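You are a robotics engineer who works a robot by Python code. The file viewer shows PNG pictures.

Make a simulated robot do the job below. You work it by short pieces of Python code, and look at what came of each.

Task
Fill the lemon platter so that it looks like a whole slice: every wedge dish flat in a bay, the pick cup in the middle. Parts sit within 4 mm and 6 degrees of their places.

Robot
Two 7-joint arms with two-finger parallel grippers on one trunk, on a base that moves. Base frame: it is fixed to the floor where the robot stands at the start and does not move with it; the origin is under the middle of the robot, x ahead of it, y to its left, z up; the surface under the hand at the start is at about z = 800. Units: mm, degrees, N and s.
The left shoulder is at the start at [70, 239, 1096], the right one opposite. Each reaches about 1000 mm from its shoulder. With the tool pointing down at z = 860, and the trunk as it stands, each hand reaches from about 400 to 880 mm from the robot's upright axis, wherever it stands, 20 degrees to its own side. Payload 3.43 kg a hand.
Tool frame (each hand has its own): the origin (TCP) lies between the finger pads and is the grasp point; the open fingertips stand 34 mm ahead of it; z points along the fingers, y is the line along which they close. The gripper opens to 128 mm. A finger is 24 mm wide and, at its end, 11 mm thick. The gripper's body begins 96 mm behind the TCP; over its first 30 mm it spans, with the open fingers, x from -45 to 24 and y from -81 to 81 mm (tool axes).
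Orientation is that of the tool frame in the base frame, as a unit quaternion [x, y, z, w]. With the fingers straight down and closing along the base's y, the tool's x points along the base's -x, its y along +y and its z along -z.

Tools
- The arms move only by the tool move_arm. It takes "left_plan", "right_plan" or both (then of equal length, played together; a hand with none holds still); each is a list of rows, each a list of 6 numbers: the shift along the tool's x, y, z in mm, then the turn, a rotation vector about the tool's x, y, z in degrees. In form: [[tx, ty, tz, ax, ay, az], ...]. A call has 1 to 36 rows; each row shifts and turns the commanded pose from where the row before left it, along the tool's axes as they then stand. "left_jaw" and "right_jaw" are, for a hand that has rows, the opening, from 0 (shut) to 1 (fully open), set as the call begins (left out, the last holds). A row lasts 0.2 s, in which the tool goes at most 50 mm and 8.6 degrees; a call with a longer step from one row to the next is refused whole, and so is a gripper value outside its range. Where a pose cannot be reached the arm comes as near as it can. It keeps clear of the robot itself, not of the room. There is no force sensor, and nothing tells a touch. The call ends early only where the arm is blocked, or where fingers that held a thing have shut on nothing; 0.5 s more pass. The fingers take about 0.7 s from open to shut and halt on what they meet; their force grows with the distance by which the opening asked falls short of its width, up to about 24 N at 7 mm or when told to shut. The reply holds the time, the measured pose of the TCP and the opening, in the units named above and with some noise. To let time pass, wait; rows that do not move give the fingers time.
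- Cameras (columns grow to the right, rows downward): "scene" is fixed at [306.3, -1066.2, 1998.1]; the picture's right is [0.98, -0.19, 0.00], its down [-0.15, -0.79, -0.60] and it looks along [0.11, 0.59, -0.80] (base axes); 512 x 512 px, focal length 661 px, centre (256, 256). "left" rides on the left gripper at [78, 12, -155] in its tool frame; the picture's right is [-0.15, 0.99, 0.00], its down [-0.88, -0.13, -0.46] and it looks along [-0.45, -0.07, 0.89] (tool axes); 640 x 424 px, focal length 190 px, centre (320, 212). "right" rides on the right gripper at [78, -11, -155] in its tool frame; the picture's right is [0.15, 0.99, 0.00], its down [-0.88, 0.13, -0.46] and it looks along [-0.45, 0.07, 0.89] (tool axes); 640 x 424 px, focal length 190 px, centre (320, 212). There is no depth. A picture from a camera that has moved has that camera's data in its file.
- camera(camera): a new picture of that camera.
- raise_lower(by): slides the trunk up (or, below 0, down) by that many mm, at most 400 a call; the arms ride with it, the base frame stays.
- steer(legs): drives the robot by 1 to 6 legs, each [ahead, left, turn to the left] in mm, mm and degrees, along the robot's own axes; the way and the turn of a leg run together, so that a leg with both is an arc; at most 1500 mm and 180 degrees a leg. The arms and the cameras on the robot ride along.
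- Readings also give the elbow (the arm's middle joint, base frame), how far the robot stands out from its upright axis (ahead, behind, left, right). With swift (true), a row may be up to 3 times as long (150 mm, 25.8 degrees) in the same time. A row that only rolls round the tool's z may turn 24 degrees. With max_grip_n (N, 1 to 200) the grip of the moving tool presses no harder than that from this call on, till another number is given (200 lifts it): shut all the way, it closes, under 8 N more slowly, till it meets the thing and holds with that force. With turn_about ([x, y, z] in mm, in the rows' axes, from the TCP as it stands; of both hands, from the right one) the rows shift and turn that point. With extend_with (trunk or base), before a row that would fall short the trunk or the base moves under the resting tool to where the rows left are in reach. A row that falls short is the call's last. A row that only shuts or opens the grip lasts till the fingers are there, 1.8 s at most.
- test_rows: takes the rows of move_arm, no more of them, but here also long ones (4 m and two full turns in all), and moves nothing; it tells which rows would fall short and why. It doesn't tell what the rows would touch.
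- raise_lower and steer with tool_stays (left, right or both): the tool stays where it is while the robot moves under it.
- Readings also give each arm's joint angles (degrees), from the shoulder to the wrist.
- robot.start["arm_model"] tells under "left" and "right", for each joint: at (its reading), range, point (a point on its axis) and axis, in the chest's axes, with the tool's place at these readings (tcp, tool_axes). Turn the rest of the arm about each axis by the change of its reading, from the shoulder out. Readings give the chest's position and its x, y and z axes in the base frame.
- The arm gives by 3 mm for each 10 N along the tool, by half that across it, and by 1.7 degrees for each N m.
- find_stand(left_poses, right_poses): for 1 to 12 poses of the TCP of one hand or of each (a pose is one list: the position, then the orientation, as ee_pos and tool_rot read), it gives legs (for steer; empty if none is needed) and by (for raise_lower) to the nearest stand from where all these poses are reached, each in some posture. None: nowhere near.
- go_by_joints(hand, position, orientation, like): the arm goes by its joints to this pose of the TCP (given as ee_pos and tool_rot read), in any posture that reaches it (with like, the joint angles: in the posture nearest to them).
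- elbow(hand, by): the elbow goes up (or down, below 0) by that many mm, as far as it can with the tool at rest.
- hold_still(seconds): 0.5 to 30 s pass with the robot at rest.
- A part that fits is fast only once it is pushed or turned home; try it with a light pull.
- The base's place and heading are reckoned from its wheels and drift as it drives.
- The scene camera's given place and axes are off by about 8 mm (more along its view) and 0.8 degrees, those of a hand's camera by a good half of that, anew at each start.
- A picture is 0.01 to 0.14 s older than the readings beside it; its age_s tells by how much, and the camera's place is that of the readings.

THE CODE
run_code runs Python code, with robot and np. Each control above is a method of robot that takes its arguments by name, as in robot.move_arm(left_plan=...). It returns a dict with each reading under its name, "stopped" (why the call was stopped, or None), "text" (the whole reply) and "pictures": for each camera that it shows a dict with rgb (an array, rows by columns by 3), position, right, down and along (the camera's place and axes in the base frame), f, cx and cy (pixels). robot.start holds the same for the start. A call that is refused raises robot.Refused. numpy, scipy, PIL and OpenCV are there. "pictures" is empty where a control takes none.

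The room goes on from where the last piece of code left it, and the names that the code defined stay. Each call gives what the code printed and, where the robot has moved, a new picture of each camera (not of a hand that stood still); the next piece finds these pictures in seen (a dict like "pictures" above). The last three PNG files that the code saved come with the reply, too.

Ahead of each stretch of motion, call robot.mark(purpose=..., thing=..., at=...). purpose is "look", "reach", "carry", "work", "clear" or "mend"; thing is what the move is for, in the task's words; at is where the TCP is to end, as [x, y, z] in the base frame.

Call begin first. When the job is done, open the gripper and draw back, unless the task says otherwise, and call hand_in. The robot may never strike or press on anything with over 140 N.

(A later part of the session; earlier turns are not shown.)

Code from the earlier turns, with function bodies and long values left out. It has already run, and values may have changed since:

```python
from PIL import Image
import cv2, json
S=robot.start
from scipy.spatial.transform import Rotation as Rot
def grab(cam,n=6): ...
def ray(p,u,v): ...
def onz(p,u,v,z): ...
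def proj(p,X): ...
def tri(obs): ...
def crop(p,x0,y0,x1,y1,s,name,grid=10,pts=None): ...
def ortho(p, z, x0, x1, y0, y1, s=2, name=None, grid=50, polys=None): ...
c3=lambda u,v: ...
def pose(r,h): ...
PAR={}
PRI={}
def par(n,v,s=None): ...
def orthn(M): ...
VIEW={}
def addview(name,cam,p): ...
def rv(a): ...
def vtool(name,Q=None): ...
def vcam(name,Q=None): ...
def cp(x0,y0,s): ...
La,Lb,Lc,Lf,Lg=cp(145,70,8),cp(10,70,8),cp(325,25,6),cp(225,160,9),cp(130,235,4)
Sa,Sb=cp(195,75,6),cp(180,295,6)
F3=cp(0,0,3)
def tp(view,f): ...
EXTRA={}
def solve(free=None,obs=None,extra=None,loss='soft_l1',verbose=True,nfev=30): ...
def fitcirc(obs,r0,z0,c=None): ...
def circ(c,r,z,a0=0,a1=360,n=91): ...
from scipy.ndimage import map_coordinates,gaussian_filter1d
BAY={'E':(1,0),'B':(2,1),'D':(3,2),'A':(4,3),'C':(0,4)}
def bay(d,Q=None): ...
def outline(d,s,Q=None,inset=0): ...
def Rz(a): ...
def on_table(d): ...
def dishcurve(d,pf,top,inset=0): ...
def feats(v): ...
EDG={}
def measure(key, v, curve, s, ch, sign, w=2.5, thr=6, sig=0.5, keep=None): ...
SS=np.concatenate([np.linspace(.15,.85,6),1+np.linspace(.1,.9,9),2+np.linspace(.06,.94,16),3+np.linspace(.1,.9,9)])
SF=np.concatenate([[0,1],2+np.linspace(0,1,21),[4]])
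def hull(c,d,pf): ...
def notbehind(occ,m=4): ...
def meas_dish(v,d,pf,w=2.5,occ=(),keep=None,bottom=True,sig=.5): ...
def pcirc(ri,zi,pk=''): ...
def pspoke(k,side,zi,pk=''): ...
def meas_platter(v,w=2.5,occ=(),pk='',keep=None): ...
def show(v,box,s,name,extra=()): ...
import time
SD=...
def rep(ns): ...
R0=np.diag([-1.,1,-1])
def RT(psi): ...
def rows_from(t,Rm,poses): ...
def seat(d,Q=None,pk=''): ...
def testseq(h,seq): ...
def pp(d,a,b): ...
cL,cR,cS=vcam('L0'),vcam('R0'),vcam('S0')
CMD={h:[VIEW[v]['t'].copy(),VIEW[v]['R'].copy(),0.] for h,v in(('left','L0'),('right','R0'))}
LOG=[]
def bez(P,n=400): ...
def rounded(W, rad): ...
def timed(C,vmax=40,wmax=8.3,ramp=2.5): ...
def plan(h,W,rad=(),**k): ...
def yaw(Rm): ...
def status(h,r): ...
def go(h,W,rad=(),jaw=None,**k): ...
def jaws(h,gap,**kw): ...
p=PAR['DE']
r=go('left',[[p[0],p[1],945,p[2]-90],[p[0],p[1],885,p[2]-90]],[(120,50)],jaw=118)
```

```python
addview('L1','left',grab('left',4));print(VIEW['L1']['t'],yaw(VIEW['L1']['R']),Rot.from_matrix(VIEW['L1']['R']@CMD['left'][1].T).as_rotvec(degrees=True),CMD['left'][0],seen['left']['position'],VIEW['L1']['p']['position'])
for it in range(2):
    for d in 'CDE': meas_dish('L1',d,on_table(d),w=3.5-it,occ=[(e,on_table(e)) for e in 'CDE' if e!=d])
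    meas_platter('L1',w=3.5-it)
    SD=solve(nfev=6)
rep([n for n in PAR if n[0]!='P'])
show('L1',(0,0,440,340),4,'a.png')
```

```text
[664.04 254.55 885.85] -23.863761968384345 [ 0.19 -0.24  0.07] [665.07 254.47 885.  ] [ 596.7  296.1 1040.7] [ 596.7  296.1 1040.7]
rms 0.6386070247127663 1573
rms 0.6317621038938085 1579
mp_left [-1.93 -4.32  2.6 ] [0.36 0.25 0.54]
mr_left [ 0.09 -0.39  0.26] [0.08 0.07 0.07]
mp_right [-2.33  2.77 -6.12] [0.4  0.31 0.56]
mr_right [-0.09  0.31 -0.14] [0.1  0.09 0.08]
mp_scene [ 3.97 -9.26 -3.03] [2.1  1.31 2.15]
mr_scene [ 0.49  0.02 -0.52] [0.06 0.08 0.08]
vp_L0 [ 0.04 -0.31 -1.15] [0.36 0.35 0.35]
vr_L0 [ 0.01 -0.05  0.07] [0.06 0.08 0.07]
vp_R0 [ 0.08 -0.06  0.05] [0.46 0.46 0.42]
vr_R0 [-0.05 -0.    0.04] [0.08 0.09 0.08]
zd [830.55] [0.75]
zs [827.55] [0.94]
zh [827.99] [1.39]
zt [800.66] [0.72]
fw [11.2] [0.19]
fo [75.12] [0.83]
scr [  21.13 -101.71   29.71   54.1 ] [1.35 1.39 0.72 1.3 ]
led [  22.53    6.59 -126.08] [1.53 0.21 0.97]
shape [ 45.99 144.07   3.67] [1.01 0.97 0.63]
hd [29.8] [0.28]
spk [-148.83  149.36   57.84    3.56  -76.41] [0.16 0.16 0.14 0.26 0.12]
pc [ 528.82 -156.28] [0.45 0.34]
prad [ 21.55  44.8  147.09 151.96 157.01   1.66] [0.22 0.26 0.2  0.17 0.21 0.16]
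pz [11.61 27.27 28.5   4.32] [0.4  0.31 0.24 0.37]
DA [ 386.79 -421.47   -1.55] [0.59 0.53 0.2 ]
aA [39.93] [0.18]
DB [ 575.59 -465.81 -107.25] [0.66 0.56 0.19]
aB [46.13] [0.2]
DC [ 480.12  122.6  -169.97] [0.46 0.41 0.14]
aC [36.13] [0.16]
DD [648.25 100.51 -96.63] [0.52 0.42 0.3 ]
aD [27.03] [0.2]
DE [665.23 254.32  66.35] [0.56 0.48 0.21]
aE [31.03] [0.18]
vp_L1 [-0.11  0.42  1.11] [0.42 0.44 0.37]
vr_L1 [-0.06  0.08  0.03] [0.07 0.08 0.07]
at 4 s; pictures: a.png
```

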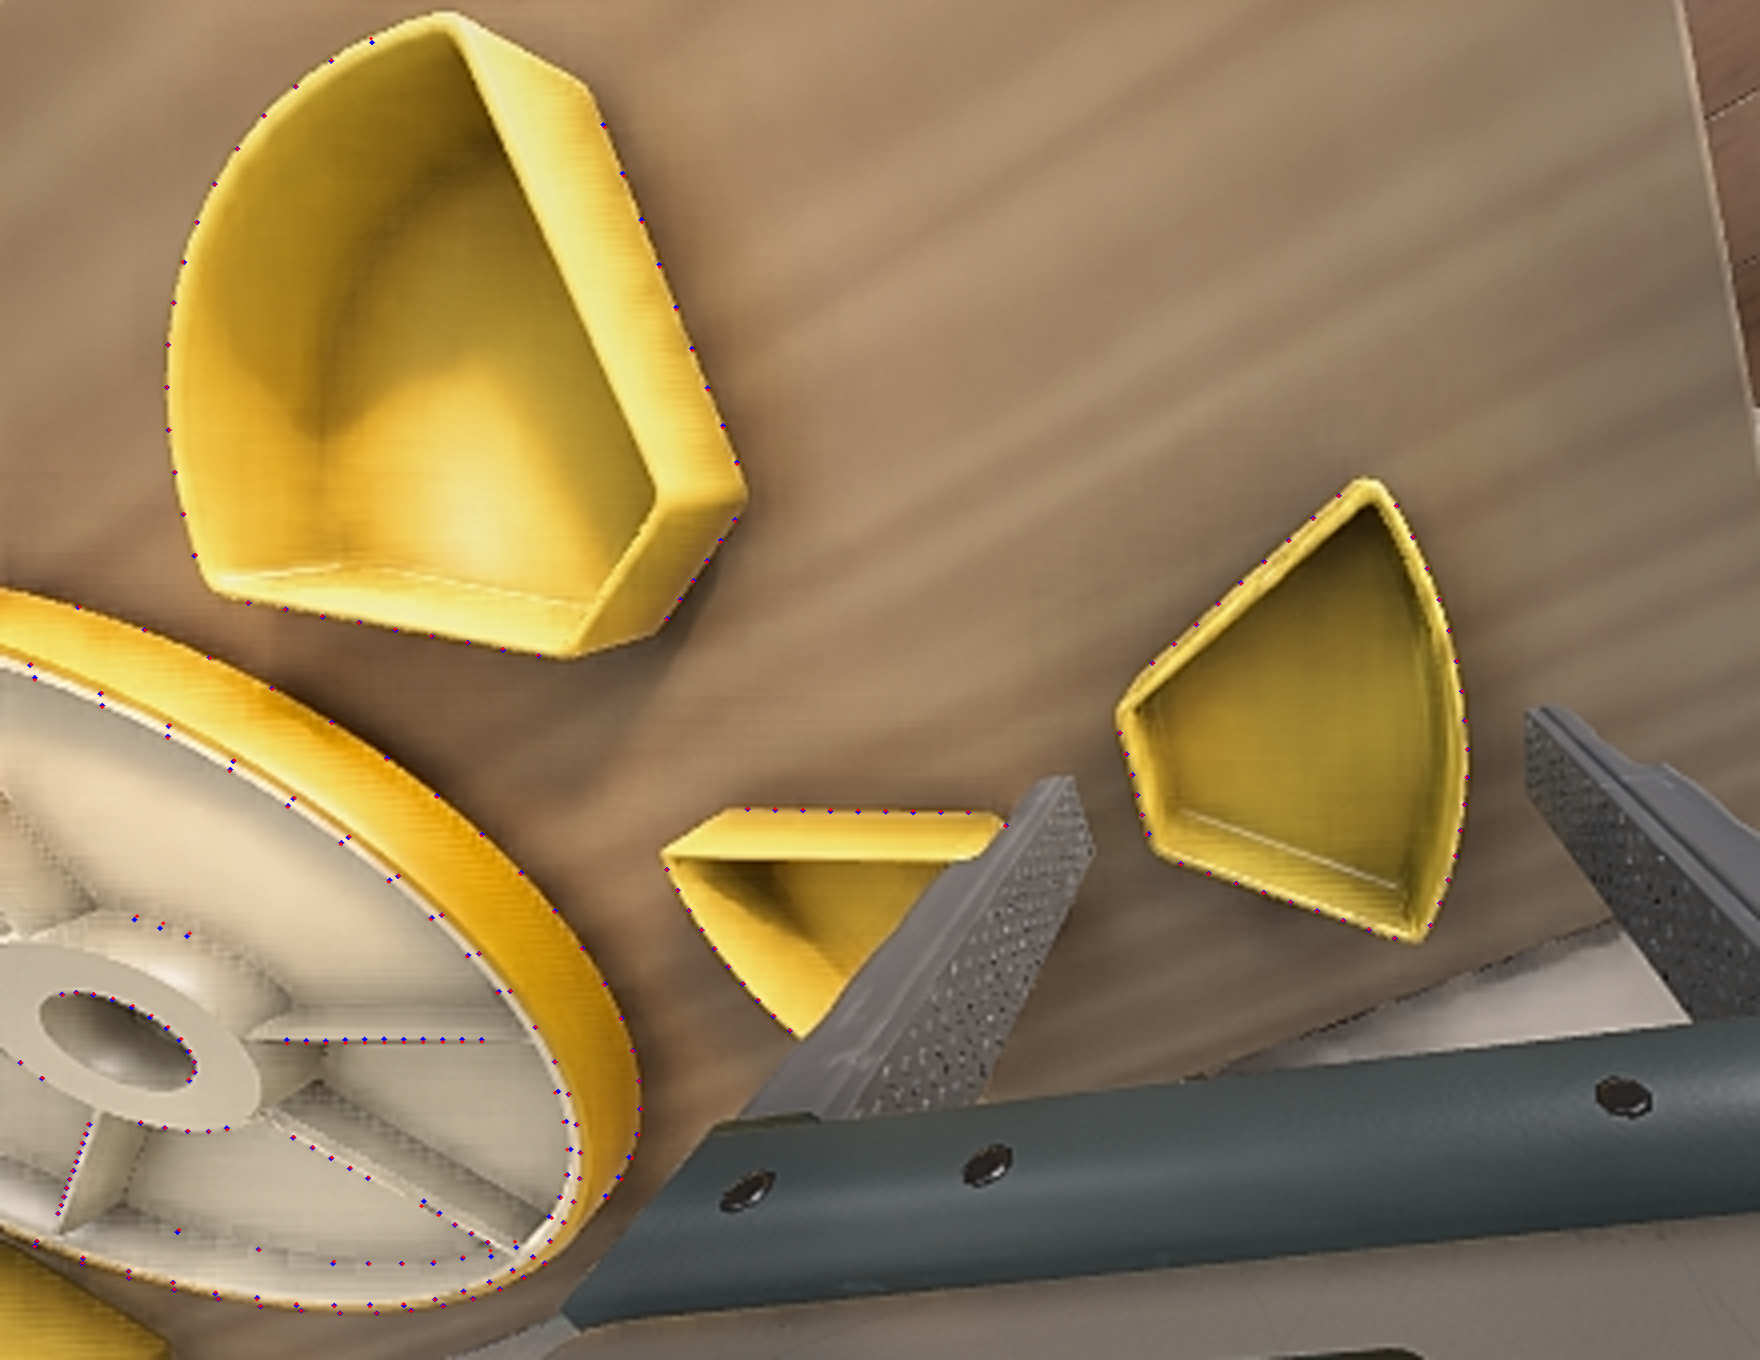

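```python
for c in('left','right','scene'): par('eb_'+c,[0,0],.3)
_measure=measure;MARG={}
def measure(key,v,curve,s,ch,sign,w=2.5,thr=6,sig=.5,keep=None):
    _measure(key,v,curve,s,ch,sign,w,thr,sig,keep)
    if key in EXTRA:
        f=EXTRA[key];i=0 if ch=='Y' else 1;nm='eb_'+VIEW[v]['cam']
        EXTRA[key]=lambda Q,gc:f(Q,gc)-sign*Q[nm][i]/sig
_addview=addview
def loosen(v):
    PRI['vp_'+v]=(np.zeros(3),np.full(3,.9));PRI['vr_'+v]=(np.zeros(3),np.full(3,.15))
def addview(name,cam,p):
    _addview(name,cam,p)
    if cam!='scene':loosen(name)
for v in('L0','R0','L1'):loosen(v)
for v in('L0','R0','S0','L1'):
    ds='ABCDE' if v!='L1' else 'CDE'
    for d in ds: meas_dish(v,d,on_table(d),w=2,occ=[(e,on_table(e)) for e in ds if e!=d])
    meas_platter(v,w=2)
SD=solve(nfev=6)
rep(['mp_left','mr_left','eb_left','eb_right','eb_scene','vp_L0','vp_L1','vr_L1','zt','hd','shape','prad','pz','pc','DE'])
def rel(h,v,target,psi):
    t,Rm=vtool(v);return np.r_[CMD[h][0]+np.array(target)-t,CMD[h][2]+(psi-yaw(Rm)+90)%180-90]
p=PAR['DE'];zg=PAR['zt'][0]+PAR['hd'][0]+24
w=rel('left','L1',[p[0],p[1],zg],p[2]-90);print(zg,w)
assert np.abs(w[:3]-[665,254,854]).max()<4
r=go('left',[w],vmax=25)
r=jaws('left',0,max_grip_n=20)
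addview('L2','left',grab('left',4));print(VIEW['L2']['t'])
crop(VIEW['L2']['p'],220,100,440,280,7,'a.png',grid=0)
```

```text
rms 0.6037299413357312 1592
mp_left [-1.86 -4.4   2.72] [0.42 0.29 0.56]
mr_left [ 0.06 -0.36  0.23] [0.1  0.09 0.08]
eb_left [0.04 0.18] [0.1  0.14]
eb_right [0.03 0.4 ] [0.07 0.11]
eb_scene [0.06 0.39] [0.08 0.11]
vp_L0 [ 0.04 -0.24 -1.49] [0.57 0.57 0.58]
vp_L1 [-0.25  0.35  1.25] [0.71 0.74 0.62]
vr_L1 [-0.12  0.07  0.04] [0.08 0.11 0.09]
zt [800.62] [0.94]
hd [29.62] [0.3]
shape [ 46.19 144.19   3.8 ] [1.02 0.98 0.65]
prad [ 22.02  44.46 147.57 151.44 156.93   1.09] [0.3  0.36 0.34 0.34 0.31 0.27]
pz [11.61 27.   28.27  4.2 ] [0.43 0.34 0.26 0.38]
pc [ 528.92 -156.29] [0.63 0.56]
DE [665.31 254.25  66.4 ] [0.81 0.75 0.21]
854.2372477059184 [666.58 253.83 852.14 -23.64]
5 rows
left stopped: None t 5.2 pos [665.7 253.6 853.2] err [-0.88 -0.23  1.06] roterr [ 0.22 -0.05 -0.15] gap 118.1 
  joints [87.5, 40.0, -86.8, 89.8, -92.2, 91.5, -154.1] elbow [419.5, 491.5, 1082.5] base [-1.2, -2.0, 0.0] chest [3.6, -0.8, 1095.5]
left stopped: None t 6.1 pos [666.  254.1 853.5] err [-0.58  0.27  1.36] roterr [-0.09  0.14 -0.13] gap 97.7 
  joints [87.5, 40.1, -86.6, 89.6, -91.9, 91.5, -154.4] elbow [419.5, 491.5, 1082.5] base [-1.2, -2.0, 0.0] chest [3.6, -0.9, 1095.5]
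[665.42 253.18 852.74]
at 6 s; pictures: scene, left, a.png
```

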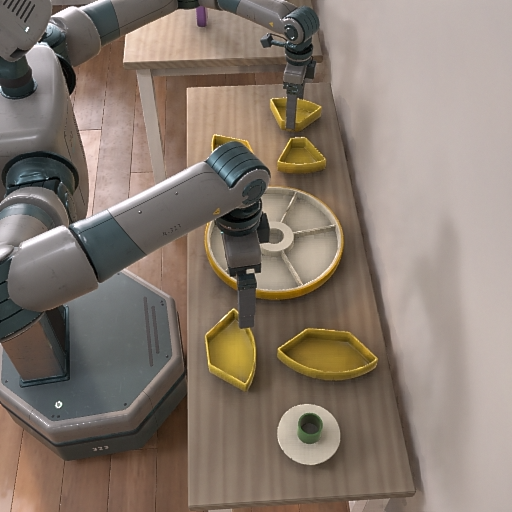

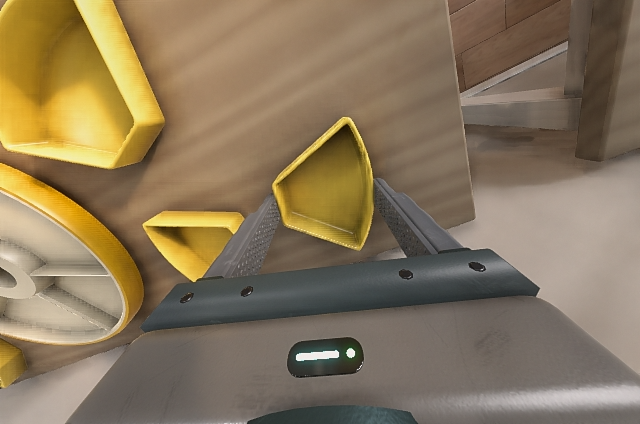

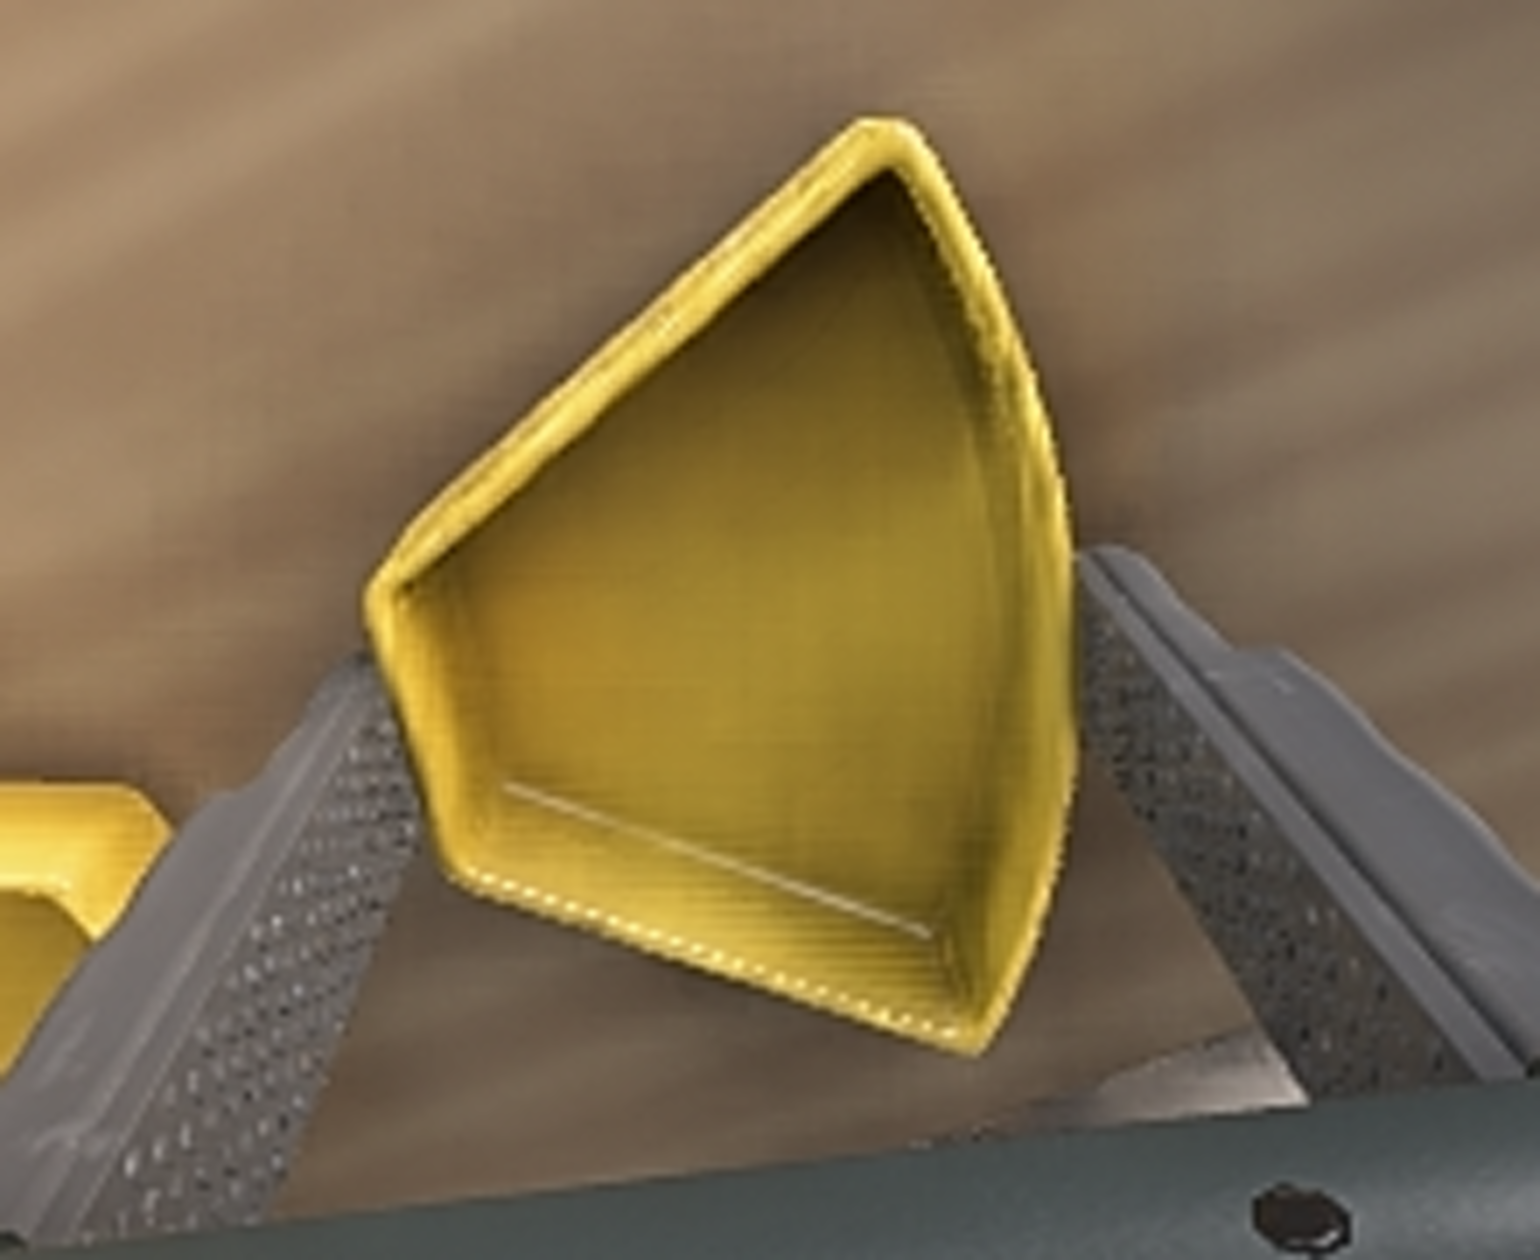

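```python
def in_hand(v,sgn):
    # dish axis along sgn*tool y, dish up = -tool z ; G: rim centre in tool frame, small turn
    B=np.array([[0,sgn,0],[sgn,0,0],[0,0,-1.]]).T
    def pf(Q):
        t,Rm=vtool(v,Q);G=Q['G'+v];Rd=Rm@rv(G[3:])@B
        return t+Rm@G[:3]-Rd[:,2]*Q['hd'][0],Rd
    return pf
def fitview(v,free,n=1):
    global SD
    SD=solve(free=(['vp_'+v,'vr_'+v] if VIEW[v]['cam']!='scene' else [])+free,obs=[],extra=[e for k,e in EXTRA.items() if k[0]==v],nfev=10)
def gripfit(v,d,sgn,others,platter=True,occ=(),pk=''):
    par('G'+v,[0,0,24,0,0,0],[4,2,4,.3,.3,3]);pf=in_hand(v,sgn)
    for it in range(2):
        oc=[(e,on_table(e)) for e in others]+[(d,pf)]+list(occ)
        for e in others: meas_dish(v,e,on_table(e),w=3.5-it,occ=[o for o in oc if o[0]!=e])
        meas_dish(v,d,pf,w=3.5-it)
        if platter: meas_platter(v,w=3-it,occ=oc,pk=pk)
        EXTRA[(v,'flat')]=lambda Q,gc:(pf(Q)[0][2:]-Q['zt'])/.3
        fitview(v,['G'+v])
    rep(['vp_'+v,'vr_'+v,'G'+v])
gripfit('L2','E',1,'CD')
q,a=seat('E')
robot.mark(purpose='carry',thing='wedge dish',at=[q[0],q[1],865])
t,_,ps=CMD['left']
r=go('left',[[t[0],t[1],925,ps],[q[0],q[1],925,a-90],[q[0],q[1],890,a-90]],[(40,60),(60,30)])
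```

```text
rms 0.6596373011252418 209
rms 0.6350103377726014 205
vp_L2 [0.74 0.14 0.21] [0.22 0.25 0.31]
vr_L2 [-0.19 -0.07 -0.1 ] [0.04 0.06 0.04]
GL2 [ 1.37  0.18 22.99  0.05  0.03 -0.35] [0.22 0.13 0.28 0.28 0.29 0.19]
19 rows
left stopped: None t 10.4 pos [ 432.4 -157.   888.5] err [-1.23 -0.05 -1.5 ] roterr [-0.08  0.08  0.17] gap 97.7 
  joints [95.2, -3.9, -90.2, 102.8, -85.2, 88.2, 17.1] elbow [493.0, 179.2, 1132.6] base [-1.2, -2.0, 0.0] chest [3.5, -2.5, 1096.3]
at 10 s; pictures: scene, left
```

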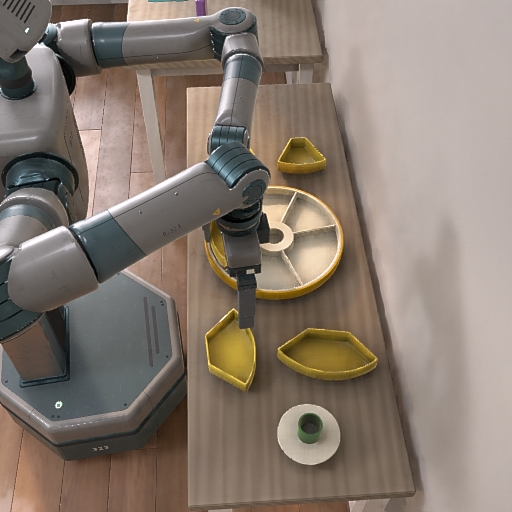

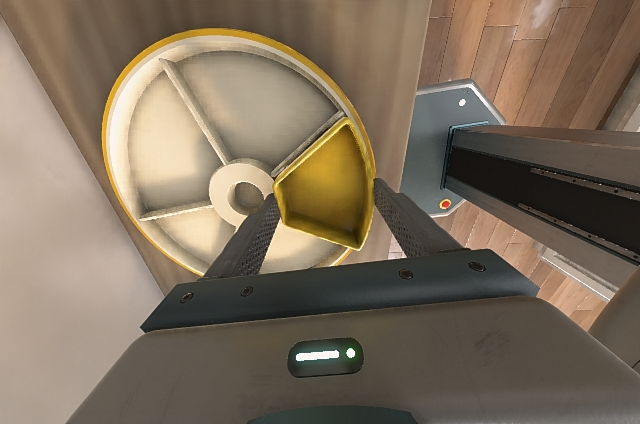

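```python
def heldfit(v,d,sgn,G0,occ=(),pk='',free=()):
    par('G'+v,G0,[.7,.3,.7,.3,1.5,.7]);pf=in_hand(v,sgn)
    def notrim(X,c):
        o=c['position'];Y=o+(X-o)*((828-o[2])/(X[:,2]-o[2]))[:,None]
        rr=np.linalg.norm(Y[:,:2]-PAR['pc'],axis=1);return (rr<146)|(rr>166)
    for it in range(2):
        meas_dish(v,d,pf,w=2.5-it*.5,occ=occ,keep=notrim)
        meas_platter(v,w=3.5-it*1.5,occ=[(d,pf)]+list(occ),pk=pk)
        fitview(v,['G'+v]+list(free))
    print(VIEW[v]['t']);rep(['vp_'+v,'vr_'+v,'G'+v]);return pf
addview('L3','left',grab('left',4))
pf=heldfit('L3','E',1,PAR['GL2'])
SD=solve(nfev=6)
rep(['mp_left','mr_left','eb_left','vp_L0','vp_L1','vp_L2','vp_L3','vr_L3','GL2','GL3','zt','hd','shape','prad','pz','pc','spk','aE'])
show('L3',(90,20,420,290),5,'a.png')
```

```text
rms 1.1457431667664555 166
rms 0.8331378304629065 154
[ 431.62 -156.84  888.46]
vp_L3 [ 1.47 -0.28  0.3 ] [0.18 0.29 0.3 ]
vr_L3 [-0.02 -0.04  0.13] [0.08 0.09 0.08]
GL3 [ 1.64  0.28 22.77  0.04 -0.87 -0.57] [0.45 0.22 0.53 0.29 0.94 0.31]
rms 0.6009589532739138 1951
mp_left [-1.78 -4.55  2.68] [0.36 0.25 0.49]
mr_left [ 0.05 -0.32  0.24] [0.08 0.07 0.07]
eb_left [ 0.15 -0.06] [0.09 0.11]
vp_L0 [-0.45 -0.31 -1.65] [0.48 0.47 0.48]
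vp_L1 [-0.62  0.31  0.97] [0.56 0.57 0.49]
vp_L2 [0.33 0.37 0.2 ] [0.56 0.59 0.52]
vp_L3 [ 1.   -0.3   0.37] [0.53 0.56 0.51]
vr_L3 [-0.05 -0.01  0.03] [0.1  0.11 0.11]
GL2 [ 1.4   0.28 22.97  0.06  0.04 -0.33] [0.35 0.21 0.57 0.28 0.29 0.21]
GL3 [ 1.54  0.24 22.85  0.04 -0.67 -0.52] [0.48 0.24 0.59 0.29 0.96 0.32]
zt [800.53] [0.72]
hd [29.63] [0.28]
shape [ 46.53 144.07   4.01] [0.97 0.94 0.59]
prad [ 21.61  44.76 147.3  151.82 156.35   1.44] [0.22 0.25 0.27 0.26 0.25 0.21]
pz [11.99 27.37 28.31  3.56] [0.32 0.29 0.23 0.29]
pc [ 528.32 -156.25] [0.49 0.46]
spk [-148.69  149.48   57.58    3.59  -76.44] [0.17 0.17 0.13 0.16 0.12]
aE [31.15] [0.13]
at 10 s; pictures: a.png
```

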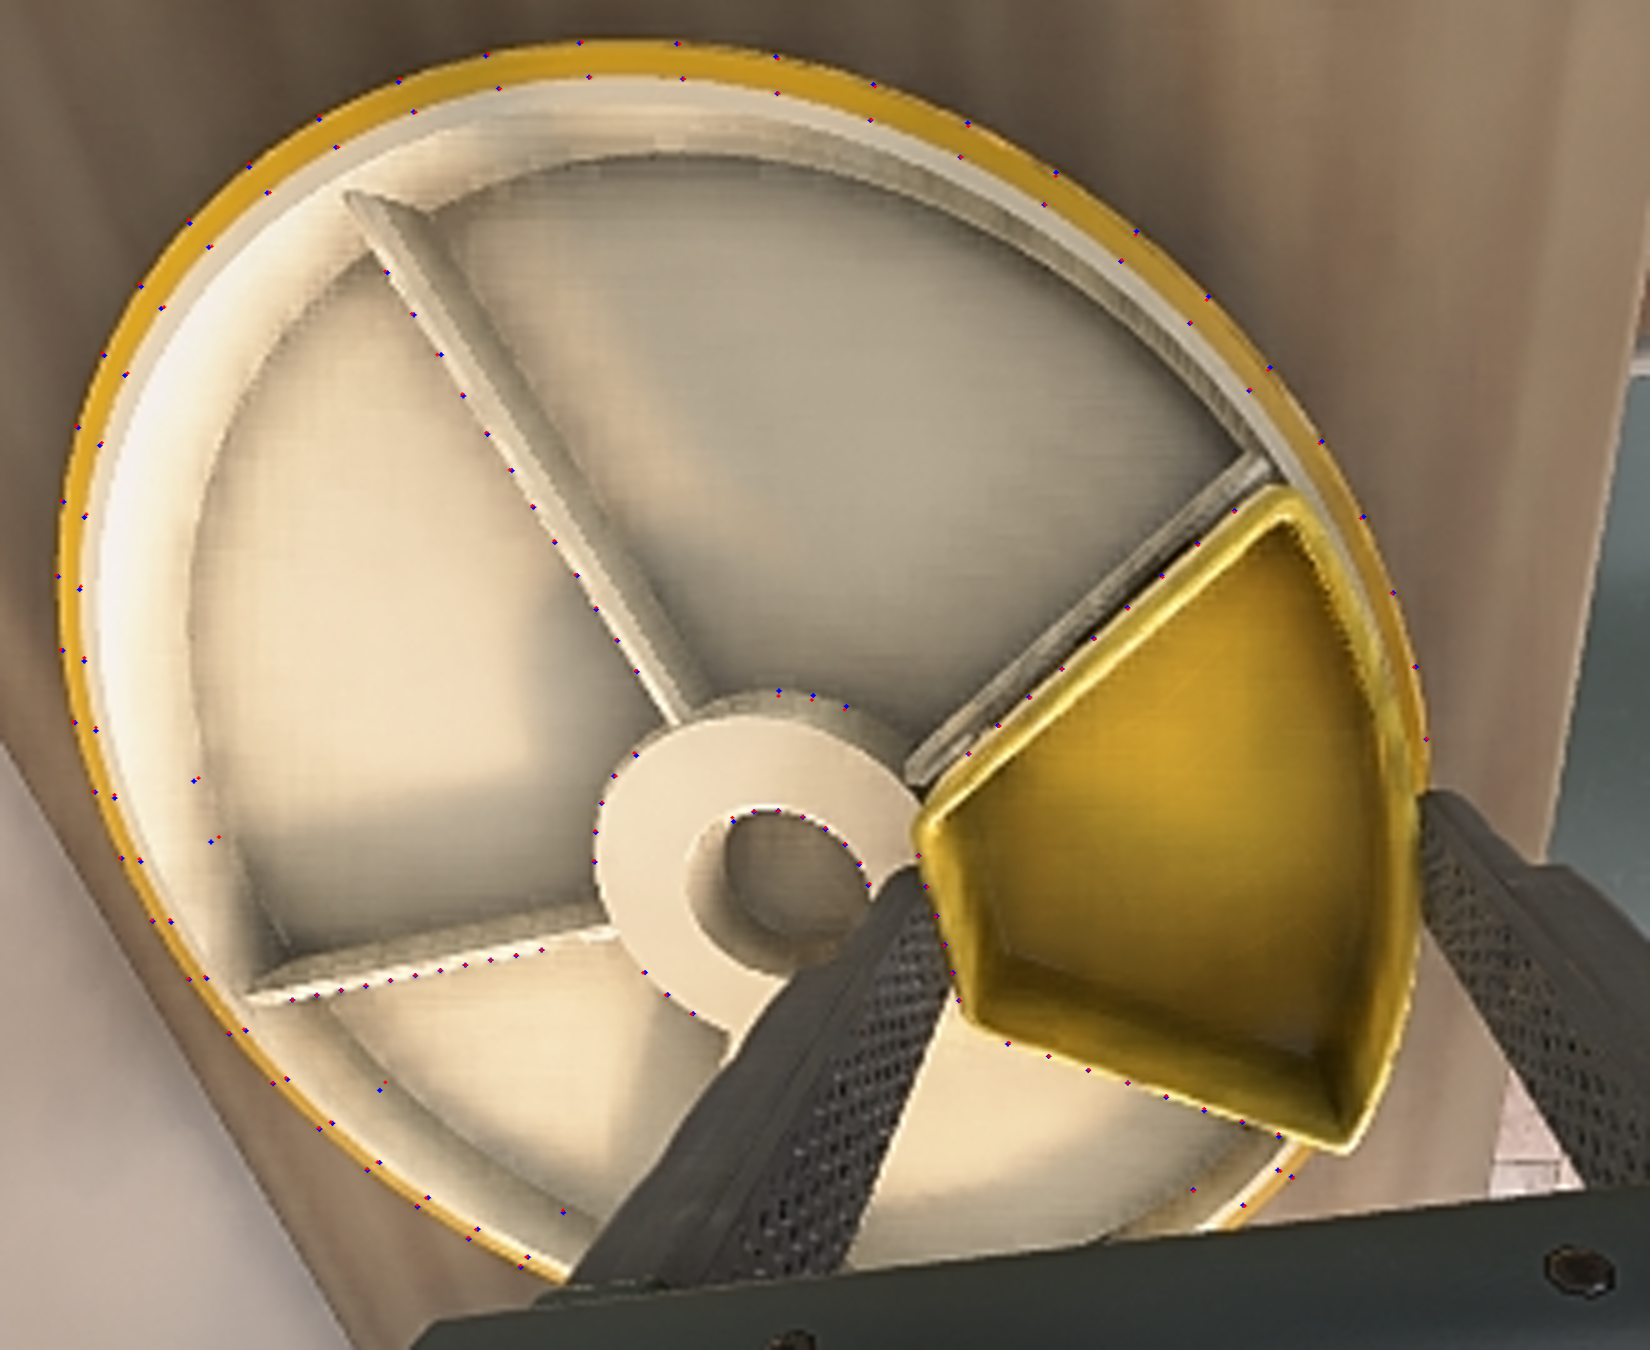

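```python
def seat(d,Q=None,pk=''):
    Q=Q or PAR;c=Q['pc'+pk];a=bay(d,Q)[0]+(c[2] if len(c)>2 else 0);m=96.0
    return c[:2]+m*np.array([np.cos(np.radians(a)),np.sin(np.radians(a))]),a
def placeplan(h,v,d,pf,pk='',dz=0.):
    t,Rd=pf(PAR);q,a=seat(d,pk=pk);da=(a-np.degrees(np.arctan2(Rd[1,0],Rd[0,0]))+180)%360-180
    dp=np.r_[q,PAR['zt'][0]+PAR['pz'][0]+dz]-t
    print('dish at',t,'tilt',np.degrees(Rd[:2,2]),'shift',dp,'turn',round(da,2))
    c,_,ps=CMD[h];e=np.r_[c+dp,ps+da];m=e.copy();m[2]=c[2]-max(0,t[2]-833)
    return m,e
def lower(h,m,e,fr=(.25,.6,.88,1)):
    t,Rm,_=CMD[h];T=[m]+[m+(e-m)*f for f in fr]
    r=robot.move_arm(**{h+'_plan':rows_from(t,Rm,[(q[:3],RT(q[3])) for q in T])});CMD[h]=[e[:3].copy(),RT(e[3]),e[3]];LOG.append((h,r));status(h,r);return r
m,e=placeplan('left','L3','E',pf);print(m,e)
assert np.abs(e[:2]-CMD['left'][0][:2]).max()<4
r=lower('left',m,e)
addview('L4','left',grab('left',4))
pf=heldfit('L4','E',1,PAR['GL3']);placeplan('left','L4','E',pf)
show('L4',(70,0,420,300),5,'a.png')
```

```text
dish at [ 432.26 -158.34  836.35] tilt [ 0.13 -0.67] shift [  0.06   1.43 -23.83] turn -0.6
[ 433.69 -155.53  886.65   89.8 ] [ 433.69 -155.53  866.17   89.8 ]
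left stopped: None t 11.7 pos [ 432.  -154.4  867. ] err [-1.69  1.13  0.83] roterr [0.   0.16 0.2 ] gap 97.7 
  joints [93.4, -3.7, -91.9, 103.0, -87.2, 87.0, 16.6] elbow [492.8, 176.6, 1120.7] base [-1.2, -2.0, 0.0] chest [3.6, -2.5, 1096.4]
rms 1.0302450168100232 175
rms 0.670374044379678 161
[ 432.9  -155.27  865.84]
vp_L4 [ 0.75 -0.18  0.84] [0.13 0.24 0.26]
vr_L4 [-0.07 -0.06  0.06] [0.07 0.08 0.08]
GL4 [ 1.1   0.54 23.17 -0.11 -1.45 -0.63] [0.43 0.17 0.43 0.29 0.92 0.29]
dish at [ 432.85 -155.77  813.89] tilt [ 0.34 -1.49] shift [-0.52 -1.15 -1.38] turn -0.15
at 12 s; pictures: scene, left, a.png
```

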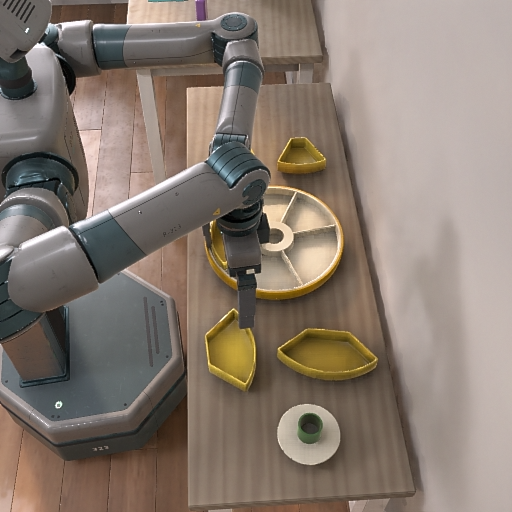

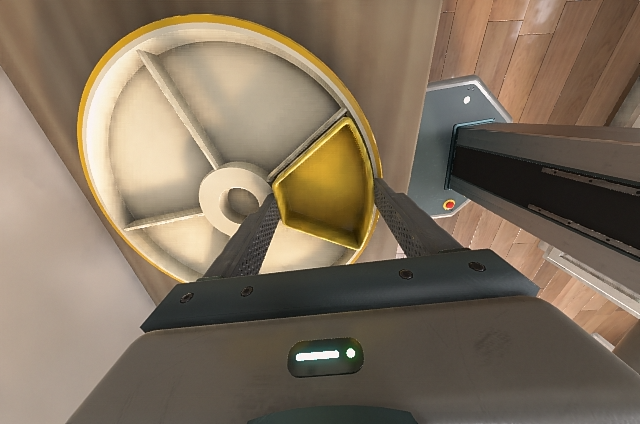

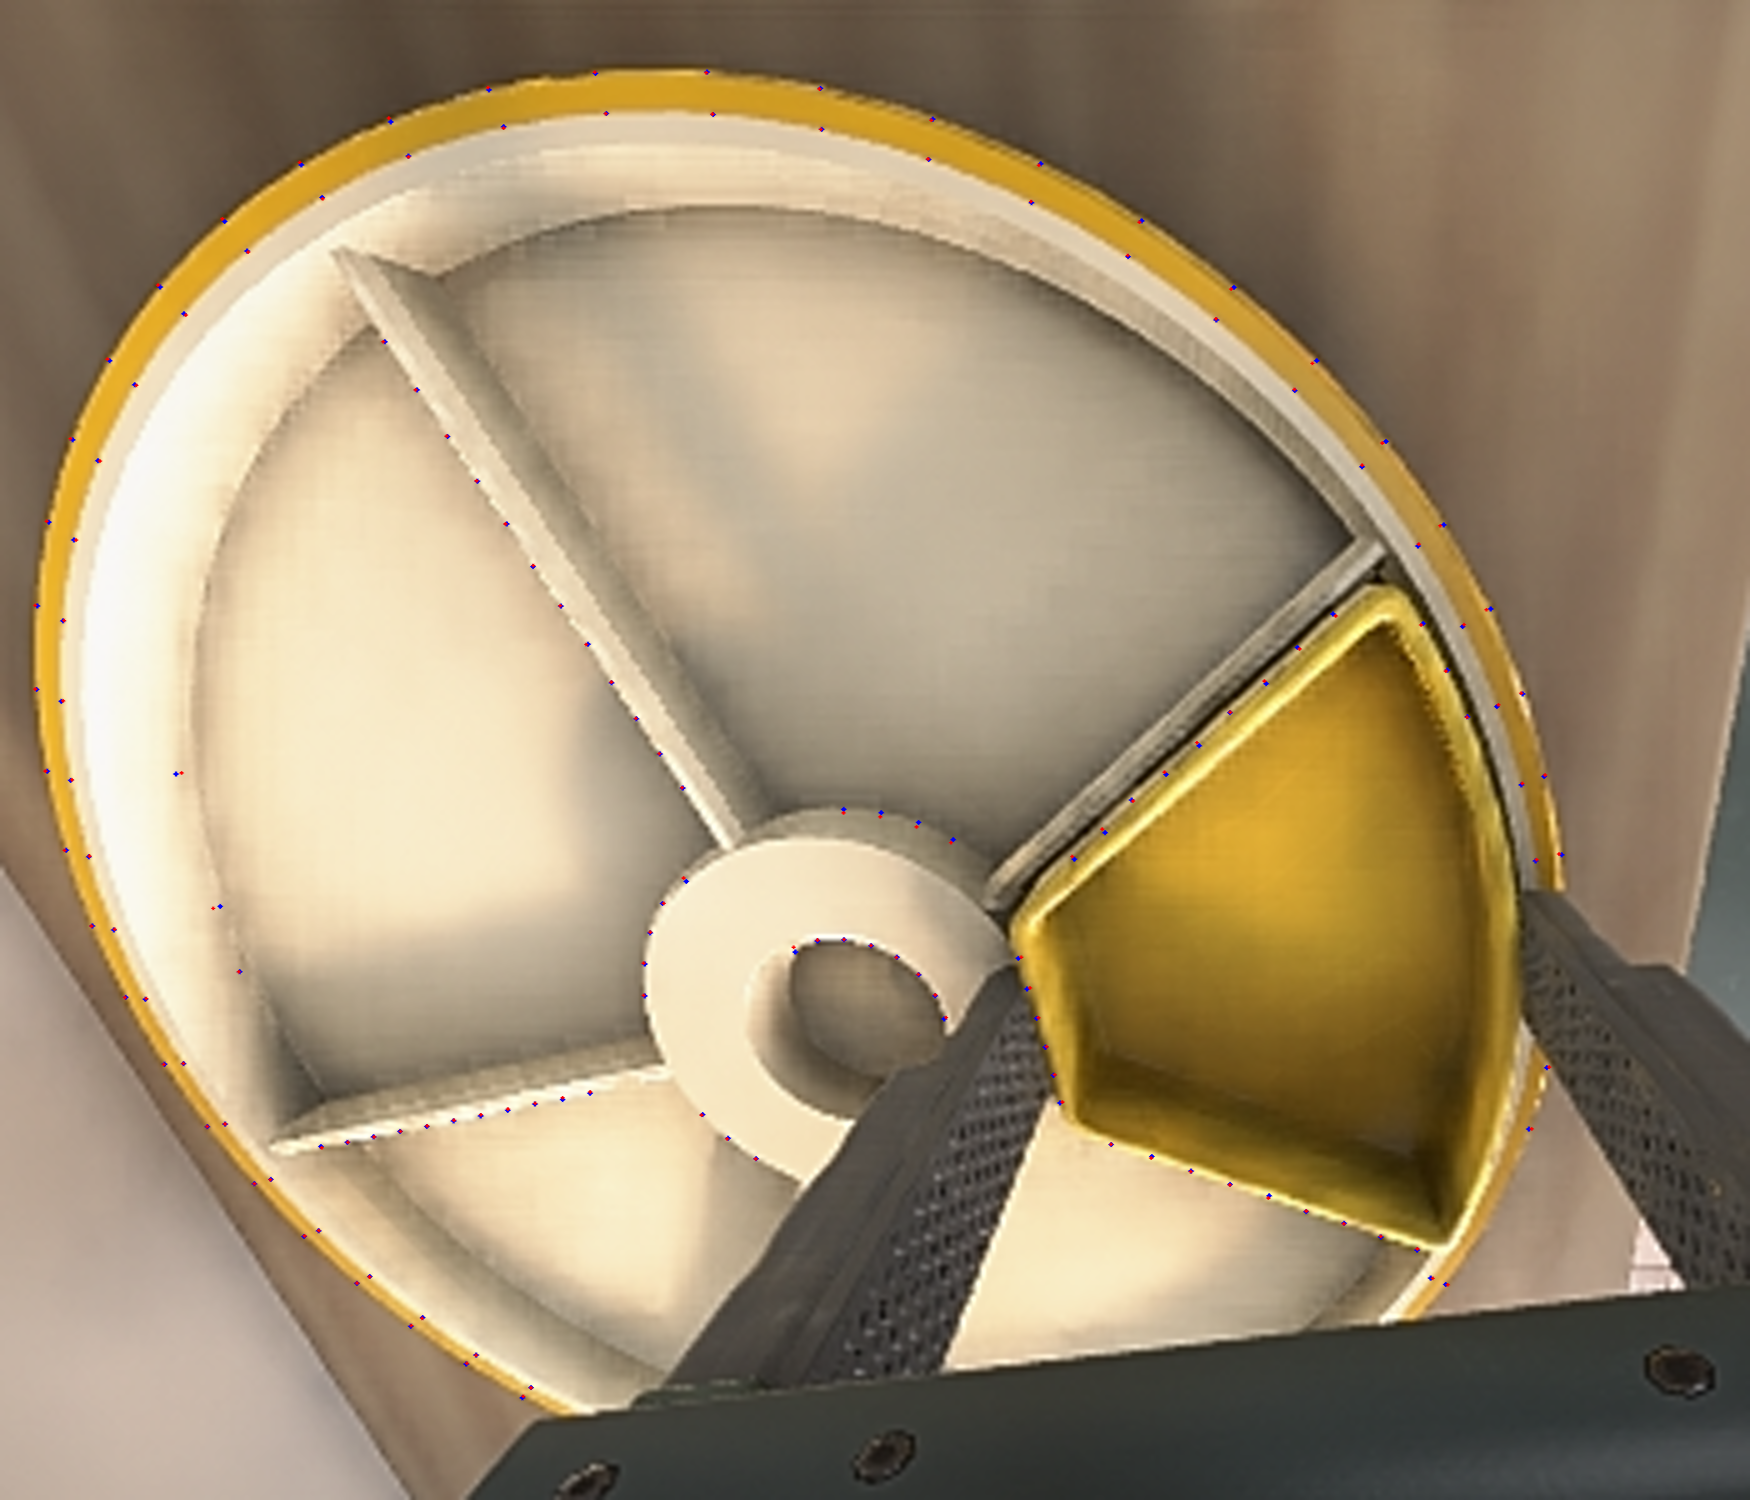

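```python
def release_and_reach(h,d,psi,zc=915):
    t,_,ps=CMD[h]
    robot.mark(purpose='clear',thing='wedge dish',at=t.tolist())
    jaws(h,118)
    p=PAR['D'+d];psi=psi+(p[2]-90-psi+90)%180-90
    robot.mark(purpose='reach',thing='wedge dish',at=[p[0],p[1],854])
    return go(h,[[t[0],t[1],zc,ps],[p[0],p[1],zc,psi],[p[0],p[1],882,psi]],[(30,50),(60,28)])
r=release_and_reach('left','D',-6)
def seated(d): return lambda Q:(np.r_[Q['Z'+d][:2],Q['zt']+Q['pz'][0]+Q['Z'+d][3]],rv([Q['Z'+d][4],Q['Z'+d][5],0])@Rz(Q['Z'+d][2]))
def setseated(d):
    q,a=seat(d);par('Z'+d,[*q,a,0,0,0],[3,3,3,2,1,1]);DONE.append(d)
DONE=[];setseated('E')
def hoverfit(v,h,ds):
    addview(v,h,grab(h,4));oc=[(e,on_table(e)) for e in ds]+[(e,seated(e)) for e in DONE]
    for it in range(2):
        for d in ds: meas_dish(v,d,on_table(d),w=3.5-it*1.5,occ=[o for o in oc if o[0]!=d])
        meas_platter(v,w=3.5-it*1.5,occ=oc)
        fitview(v,[])
    print(VIEW[v]['t']);rep(['vp_'+v,'vr_'+v])
hoverfit('L5','left','CD')
SD=solve(nfev=5);rep(['mp_left','mr_left','vp_L5','vr_L5','zt','DD','DC','pc','spk'])
show('L5',(0,0,440,340),4,'a.png')
```

```text
left stopped: None t 12.3 pos [ 431.7 -154.9  867. ] err [-1.99  0.63  0.83] roterr [-0.16 -0.16  0.2 ] gap 117.8 
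  joints [93.5, -3.8, -92.0, 103.2, -87.5, 87.0, 16.9] elbow [492.7, 177.4, 1121.4] base [-1.2, -2.0, 0.0] chest [3.4, -2.5, 1096.3]
16 rows
left stopped: None t 15.9 pos [647.5 100.9 882.5] err [-0.16  0.53  0.5 ] roterr [ 0.11 -0.01  0.07] gap 117.8 
  joints [91.1, 25.3, -88.0, 90.3, -89.1, 92.4, -121.5] elbow [473.8, 395.0, 1107.5] base [-1.2, -2.0, 0.0] chest [3.9, -0.9, 1096.1]
rms 0.7834502538875133 208
rms 0.7468203635182735 212
[648.51 100.36 881.4 ]
vp_L5 [-1.98  0.13 -0.22] [0.15 0.09 0.23]
vr_L5 [0.05 0.   0.01] [0.04 0.07 0.03]
rms 0.6081100734349771 2330
mp_left [-1.65 -4.58  2.55] [0.33 0.23 0.45]
mr_left [ 0.05 -0.33  0.27] [0.07 0.07 0.07]
vp_L5 [-1.63  0.23 -0.22] [0.42 0.41 0.43]
vr_L5 [0.04 0.04 0.03] [0.07 0.09 0.07]
zt [800.5] [0.62]
DD [647.8  100.58 -96.58] [0.46 0.42 0.19]
DC [ 479.84  122.77 -169.97] [0.45 0.43 0.13]
pc [ 528.35 -156.31] [0.41 0.39]
spk [-148.72  149.38   57.45    3.53  -76.54] [0.16 0.16 0.11 0.12 0.1 ]
at 16 s; pictures: scene, left, a.png
```

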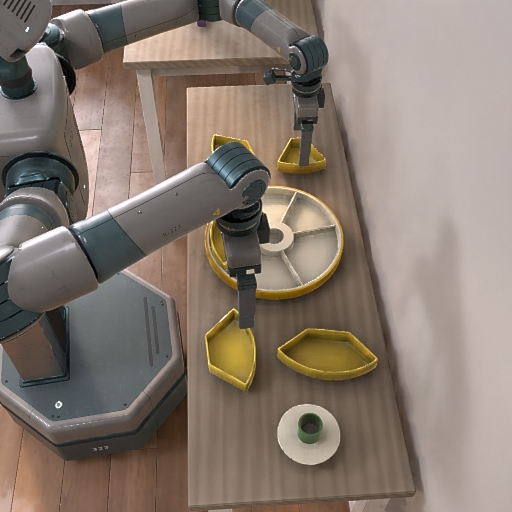

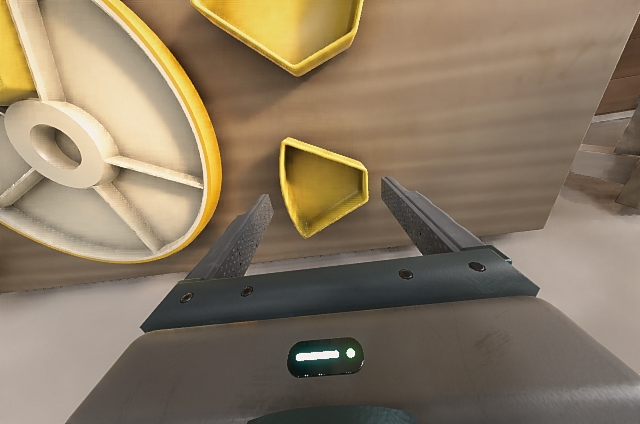

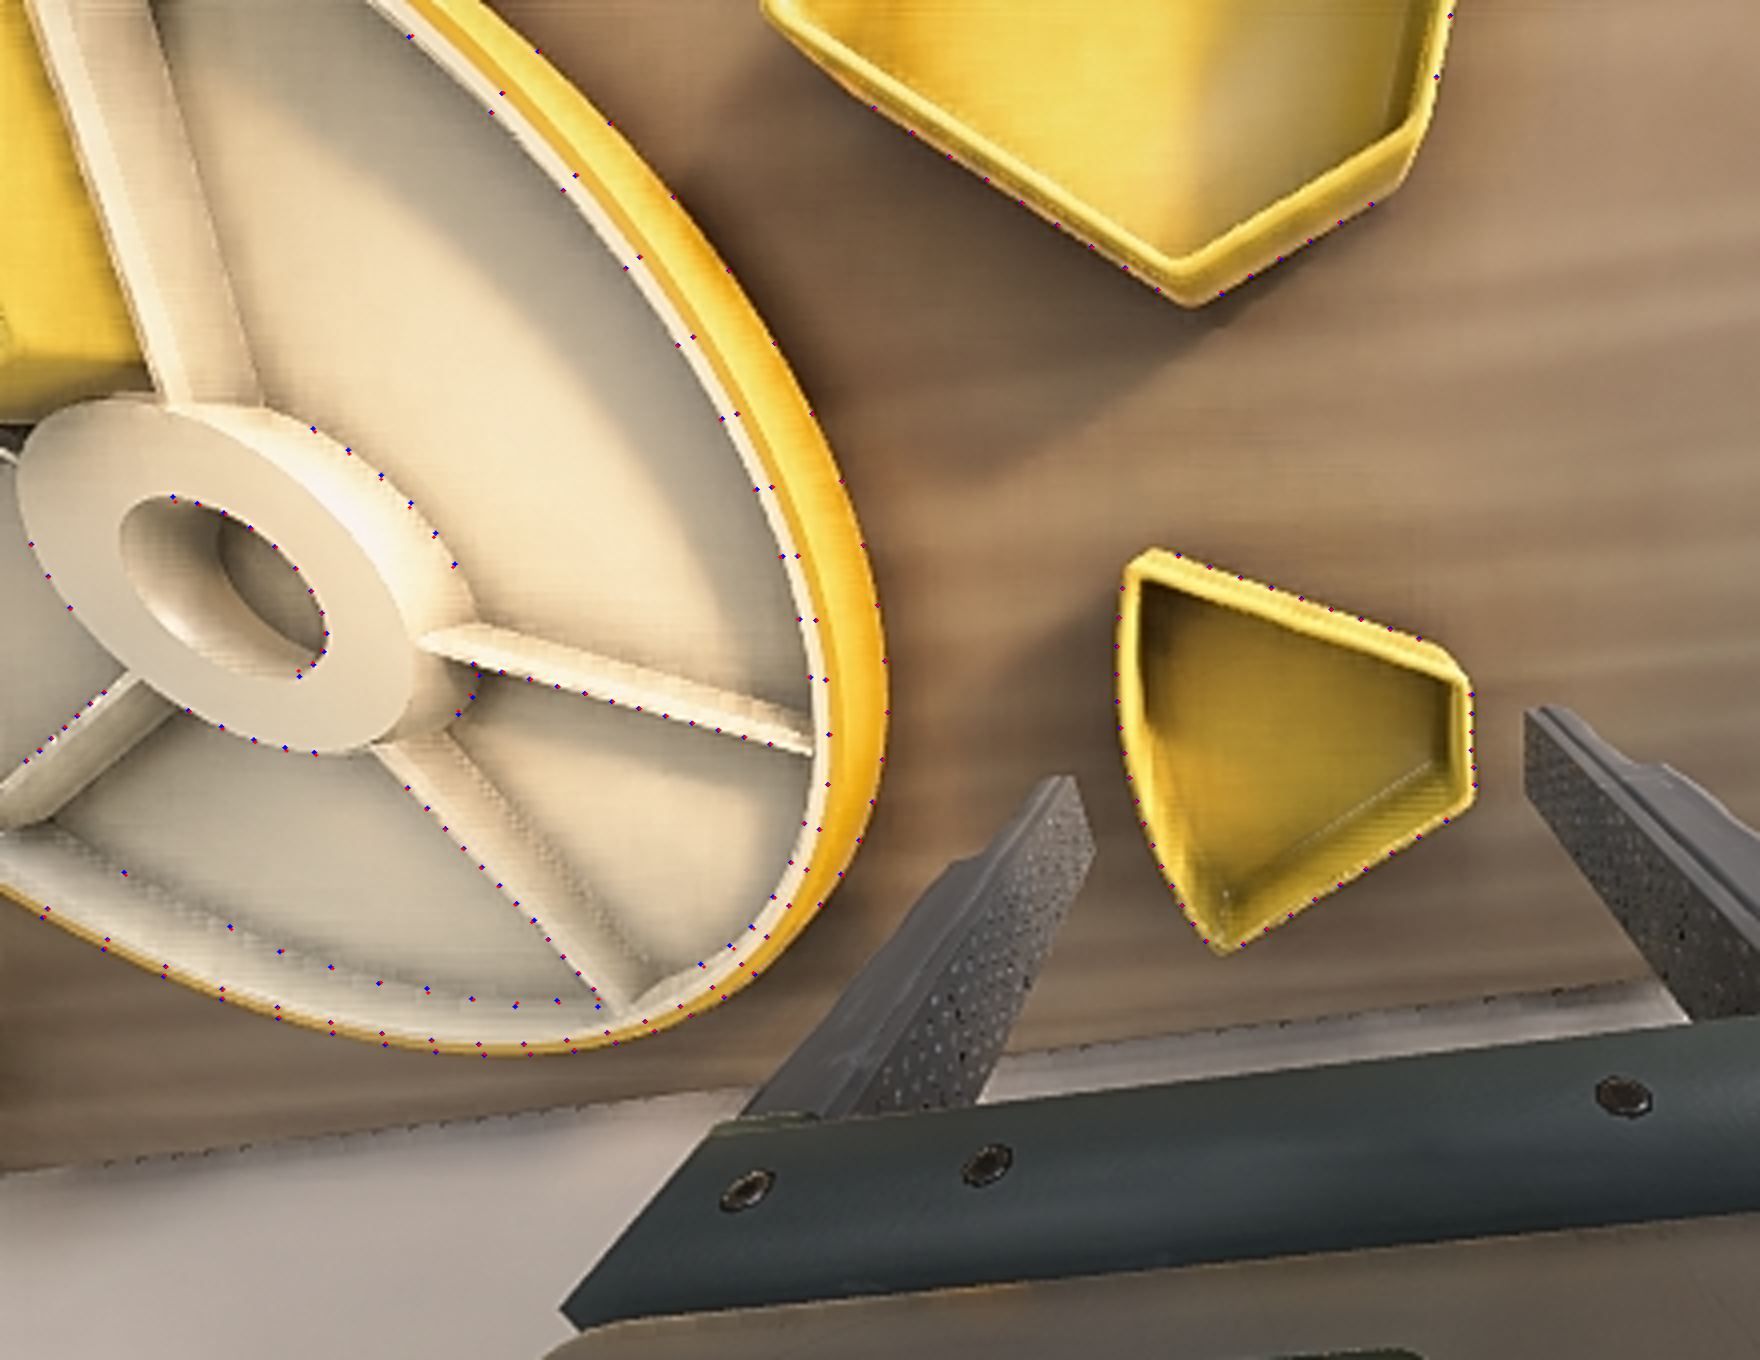

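```python
def grasp(h,v,d):
    p=PAR['D'+d];zg=PAR['zt'][0]+PAR['hd'][0]+23.6
    w=rel(h,v,[p[0],p[1],zg],p[2]-90);print(zg,w)
    assert np.abs(w[:3]-[p[0],p[1],854]).max()<5
    go(h,[w],vmax=25);return jaws(h,0,max_grip_n=20)
r=grasp('left','L5','D')
addview('L6','left',grab('left',4))
gripfit('L6','D',-1,'C',occ=[(e,seated(e)) for e in DONE])
show('L6',(220,100,440,280),6,'a.png')
```

```text
853.7949549932399 [648.57 100.36 854.61  -6.58]
4 rows
left stopped: None t 17.1 pos [646.4 101.5 855.3] err [-2.17  1.14  0.69] roterr [ 0.11 -0.01  0.04] gap 117.8 
  joints [89.0, 25.4, -88.9, 90.6, -91.1, 90.6, -121.4] elbow [472.7, 393.7, 1089.2] base [-1.2, -2.0, 0.0] chest [3.9, -0.8, 1096.1]
left stopped: None t 18.0 pos [646.6 101.1 855.3] err [-1.97  0.74  0.69] roterr [ 0.11 -0.01  0.04] gap 97.8 
  joints [89.1, 25.3, -89.0, 90.4, -91.1, 90.7, -121.4] elbow [470.9, 393.4, 1091.2] base [-1.2, -2.0, 0.0] chest [3.8, -0.8, 1096.1]
rms 0.6895288159405004 198
rms 0.6746872073591187 196
vp_L6 [ 0.29 -0.02 -0.27] [0.15 0.12 0.27]
vr_L6 [0.01 0.01 0.03] [0.05 0.07 0.04]
GL6 [-1.31  0.17 24.45 -0.07 -0.05  0.04] [0.21 0.13 0.27 0.28 0.29 0.22]
at 18 s; pictures: scene, left, a.png
```

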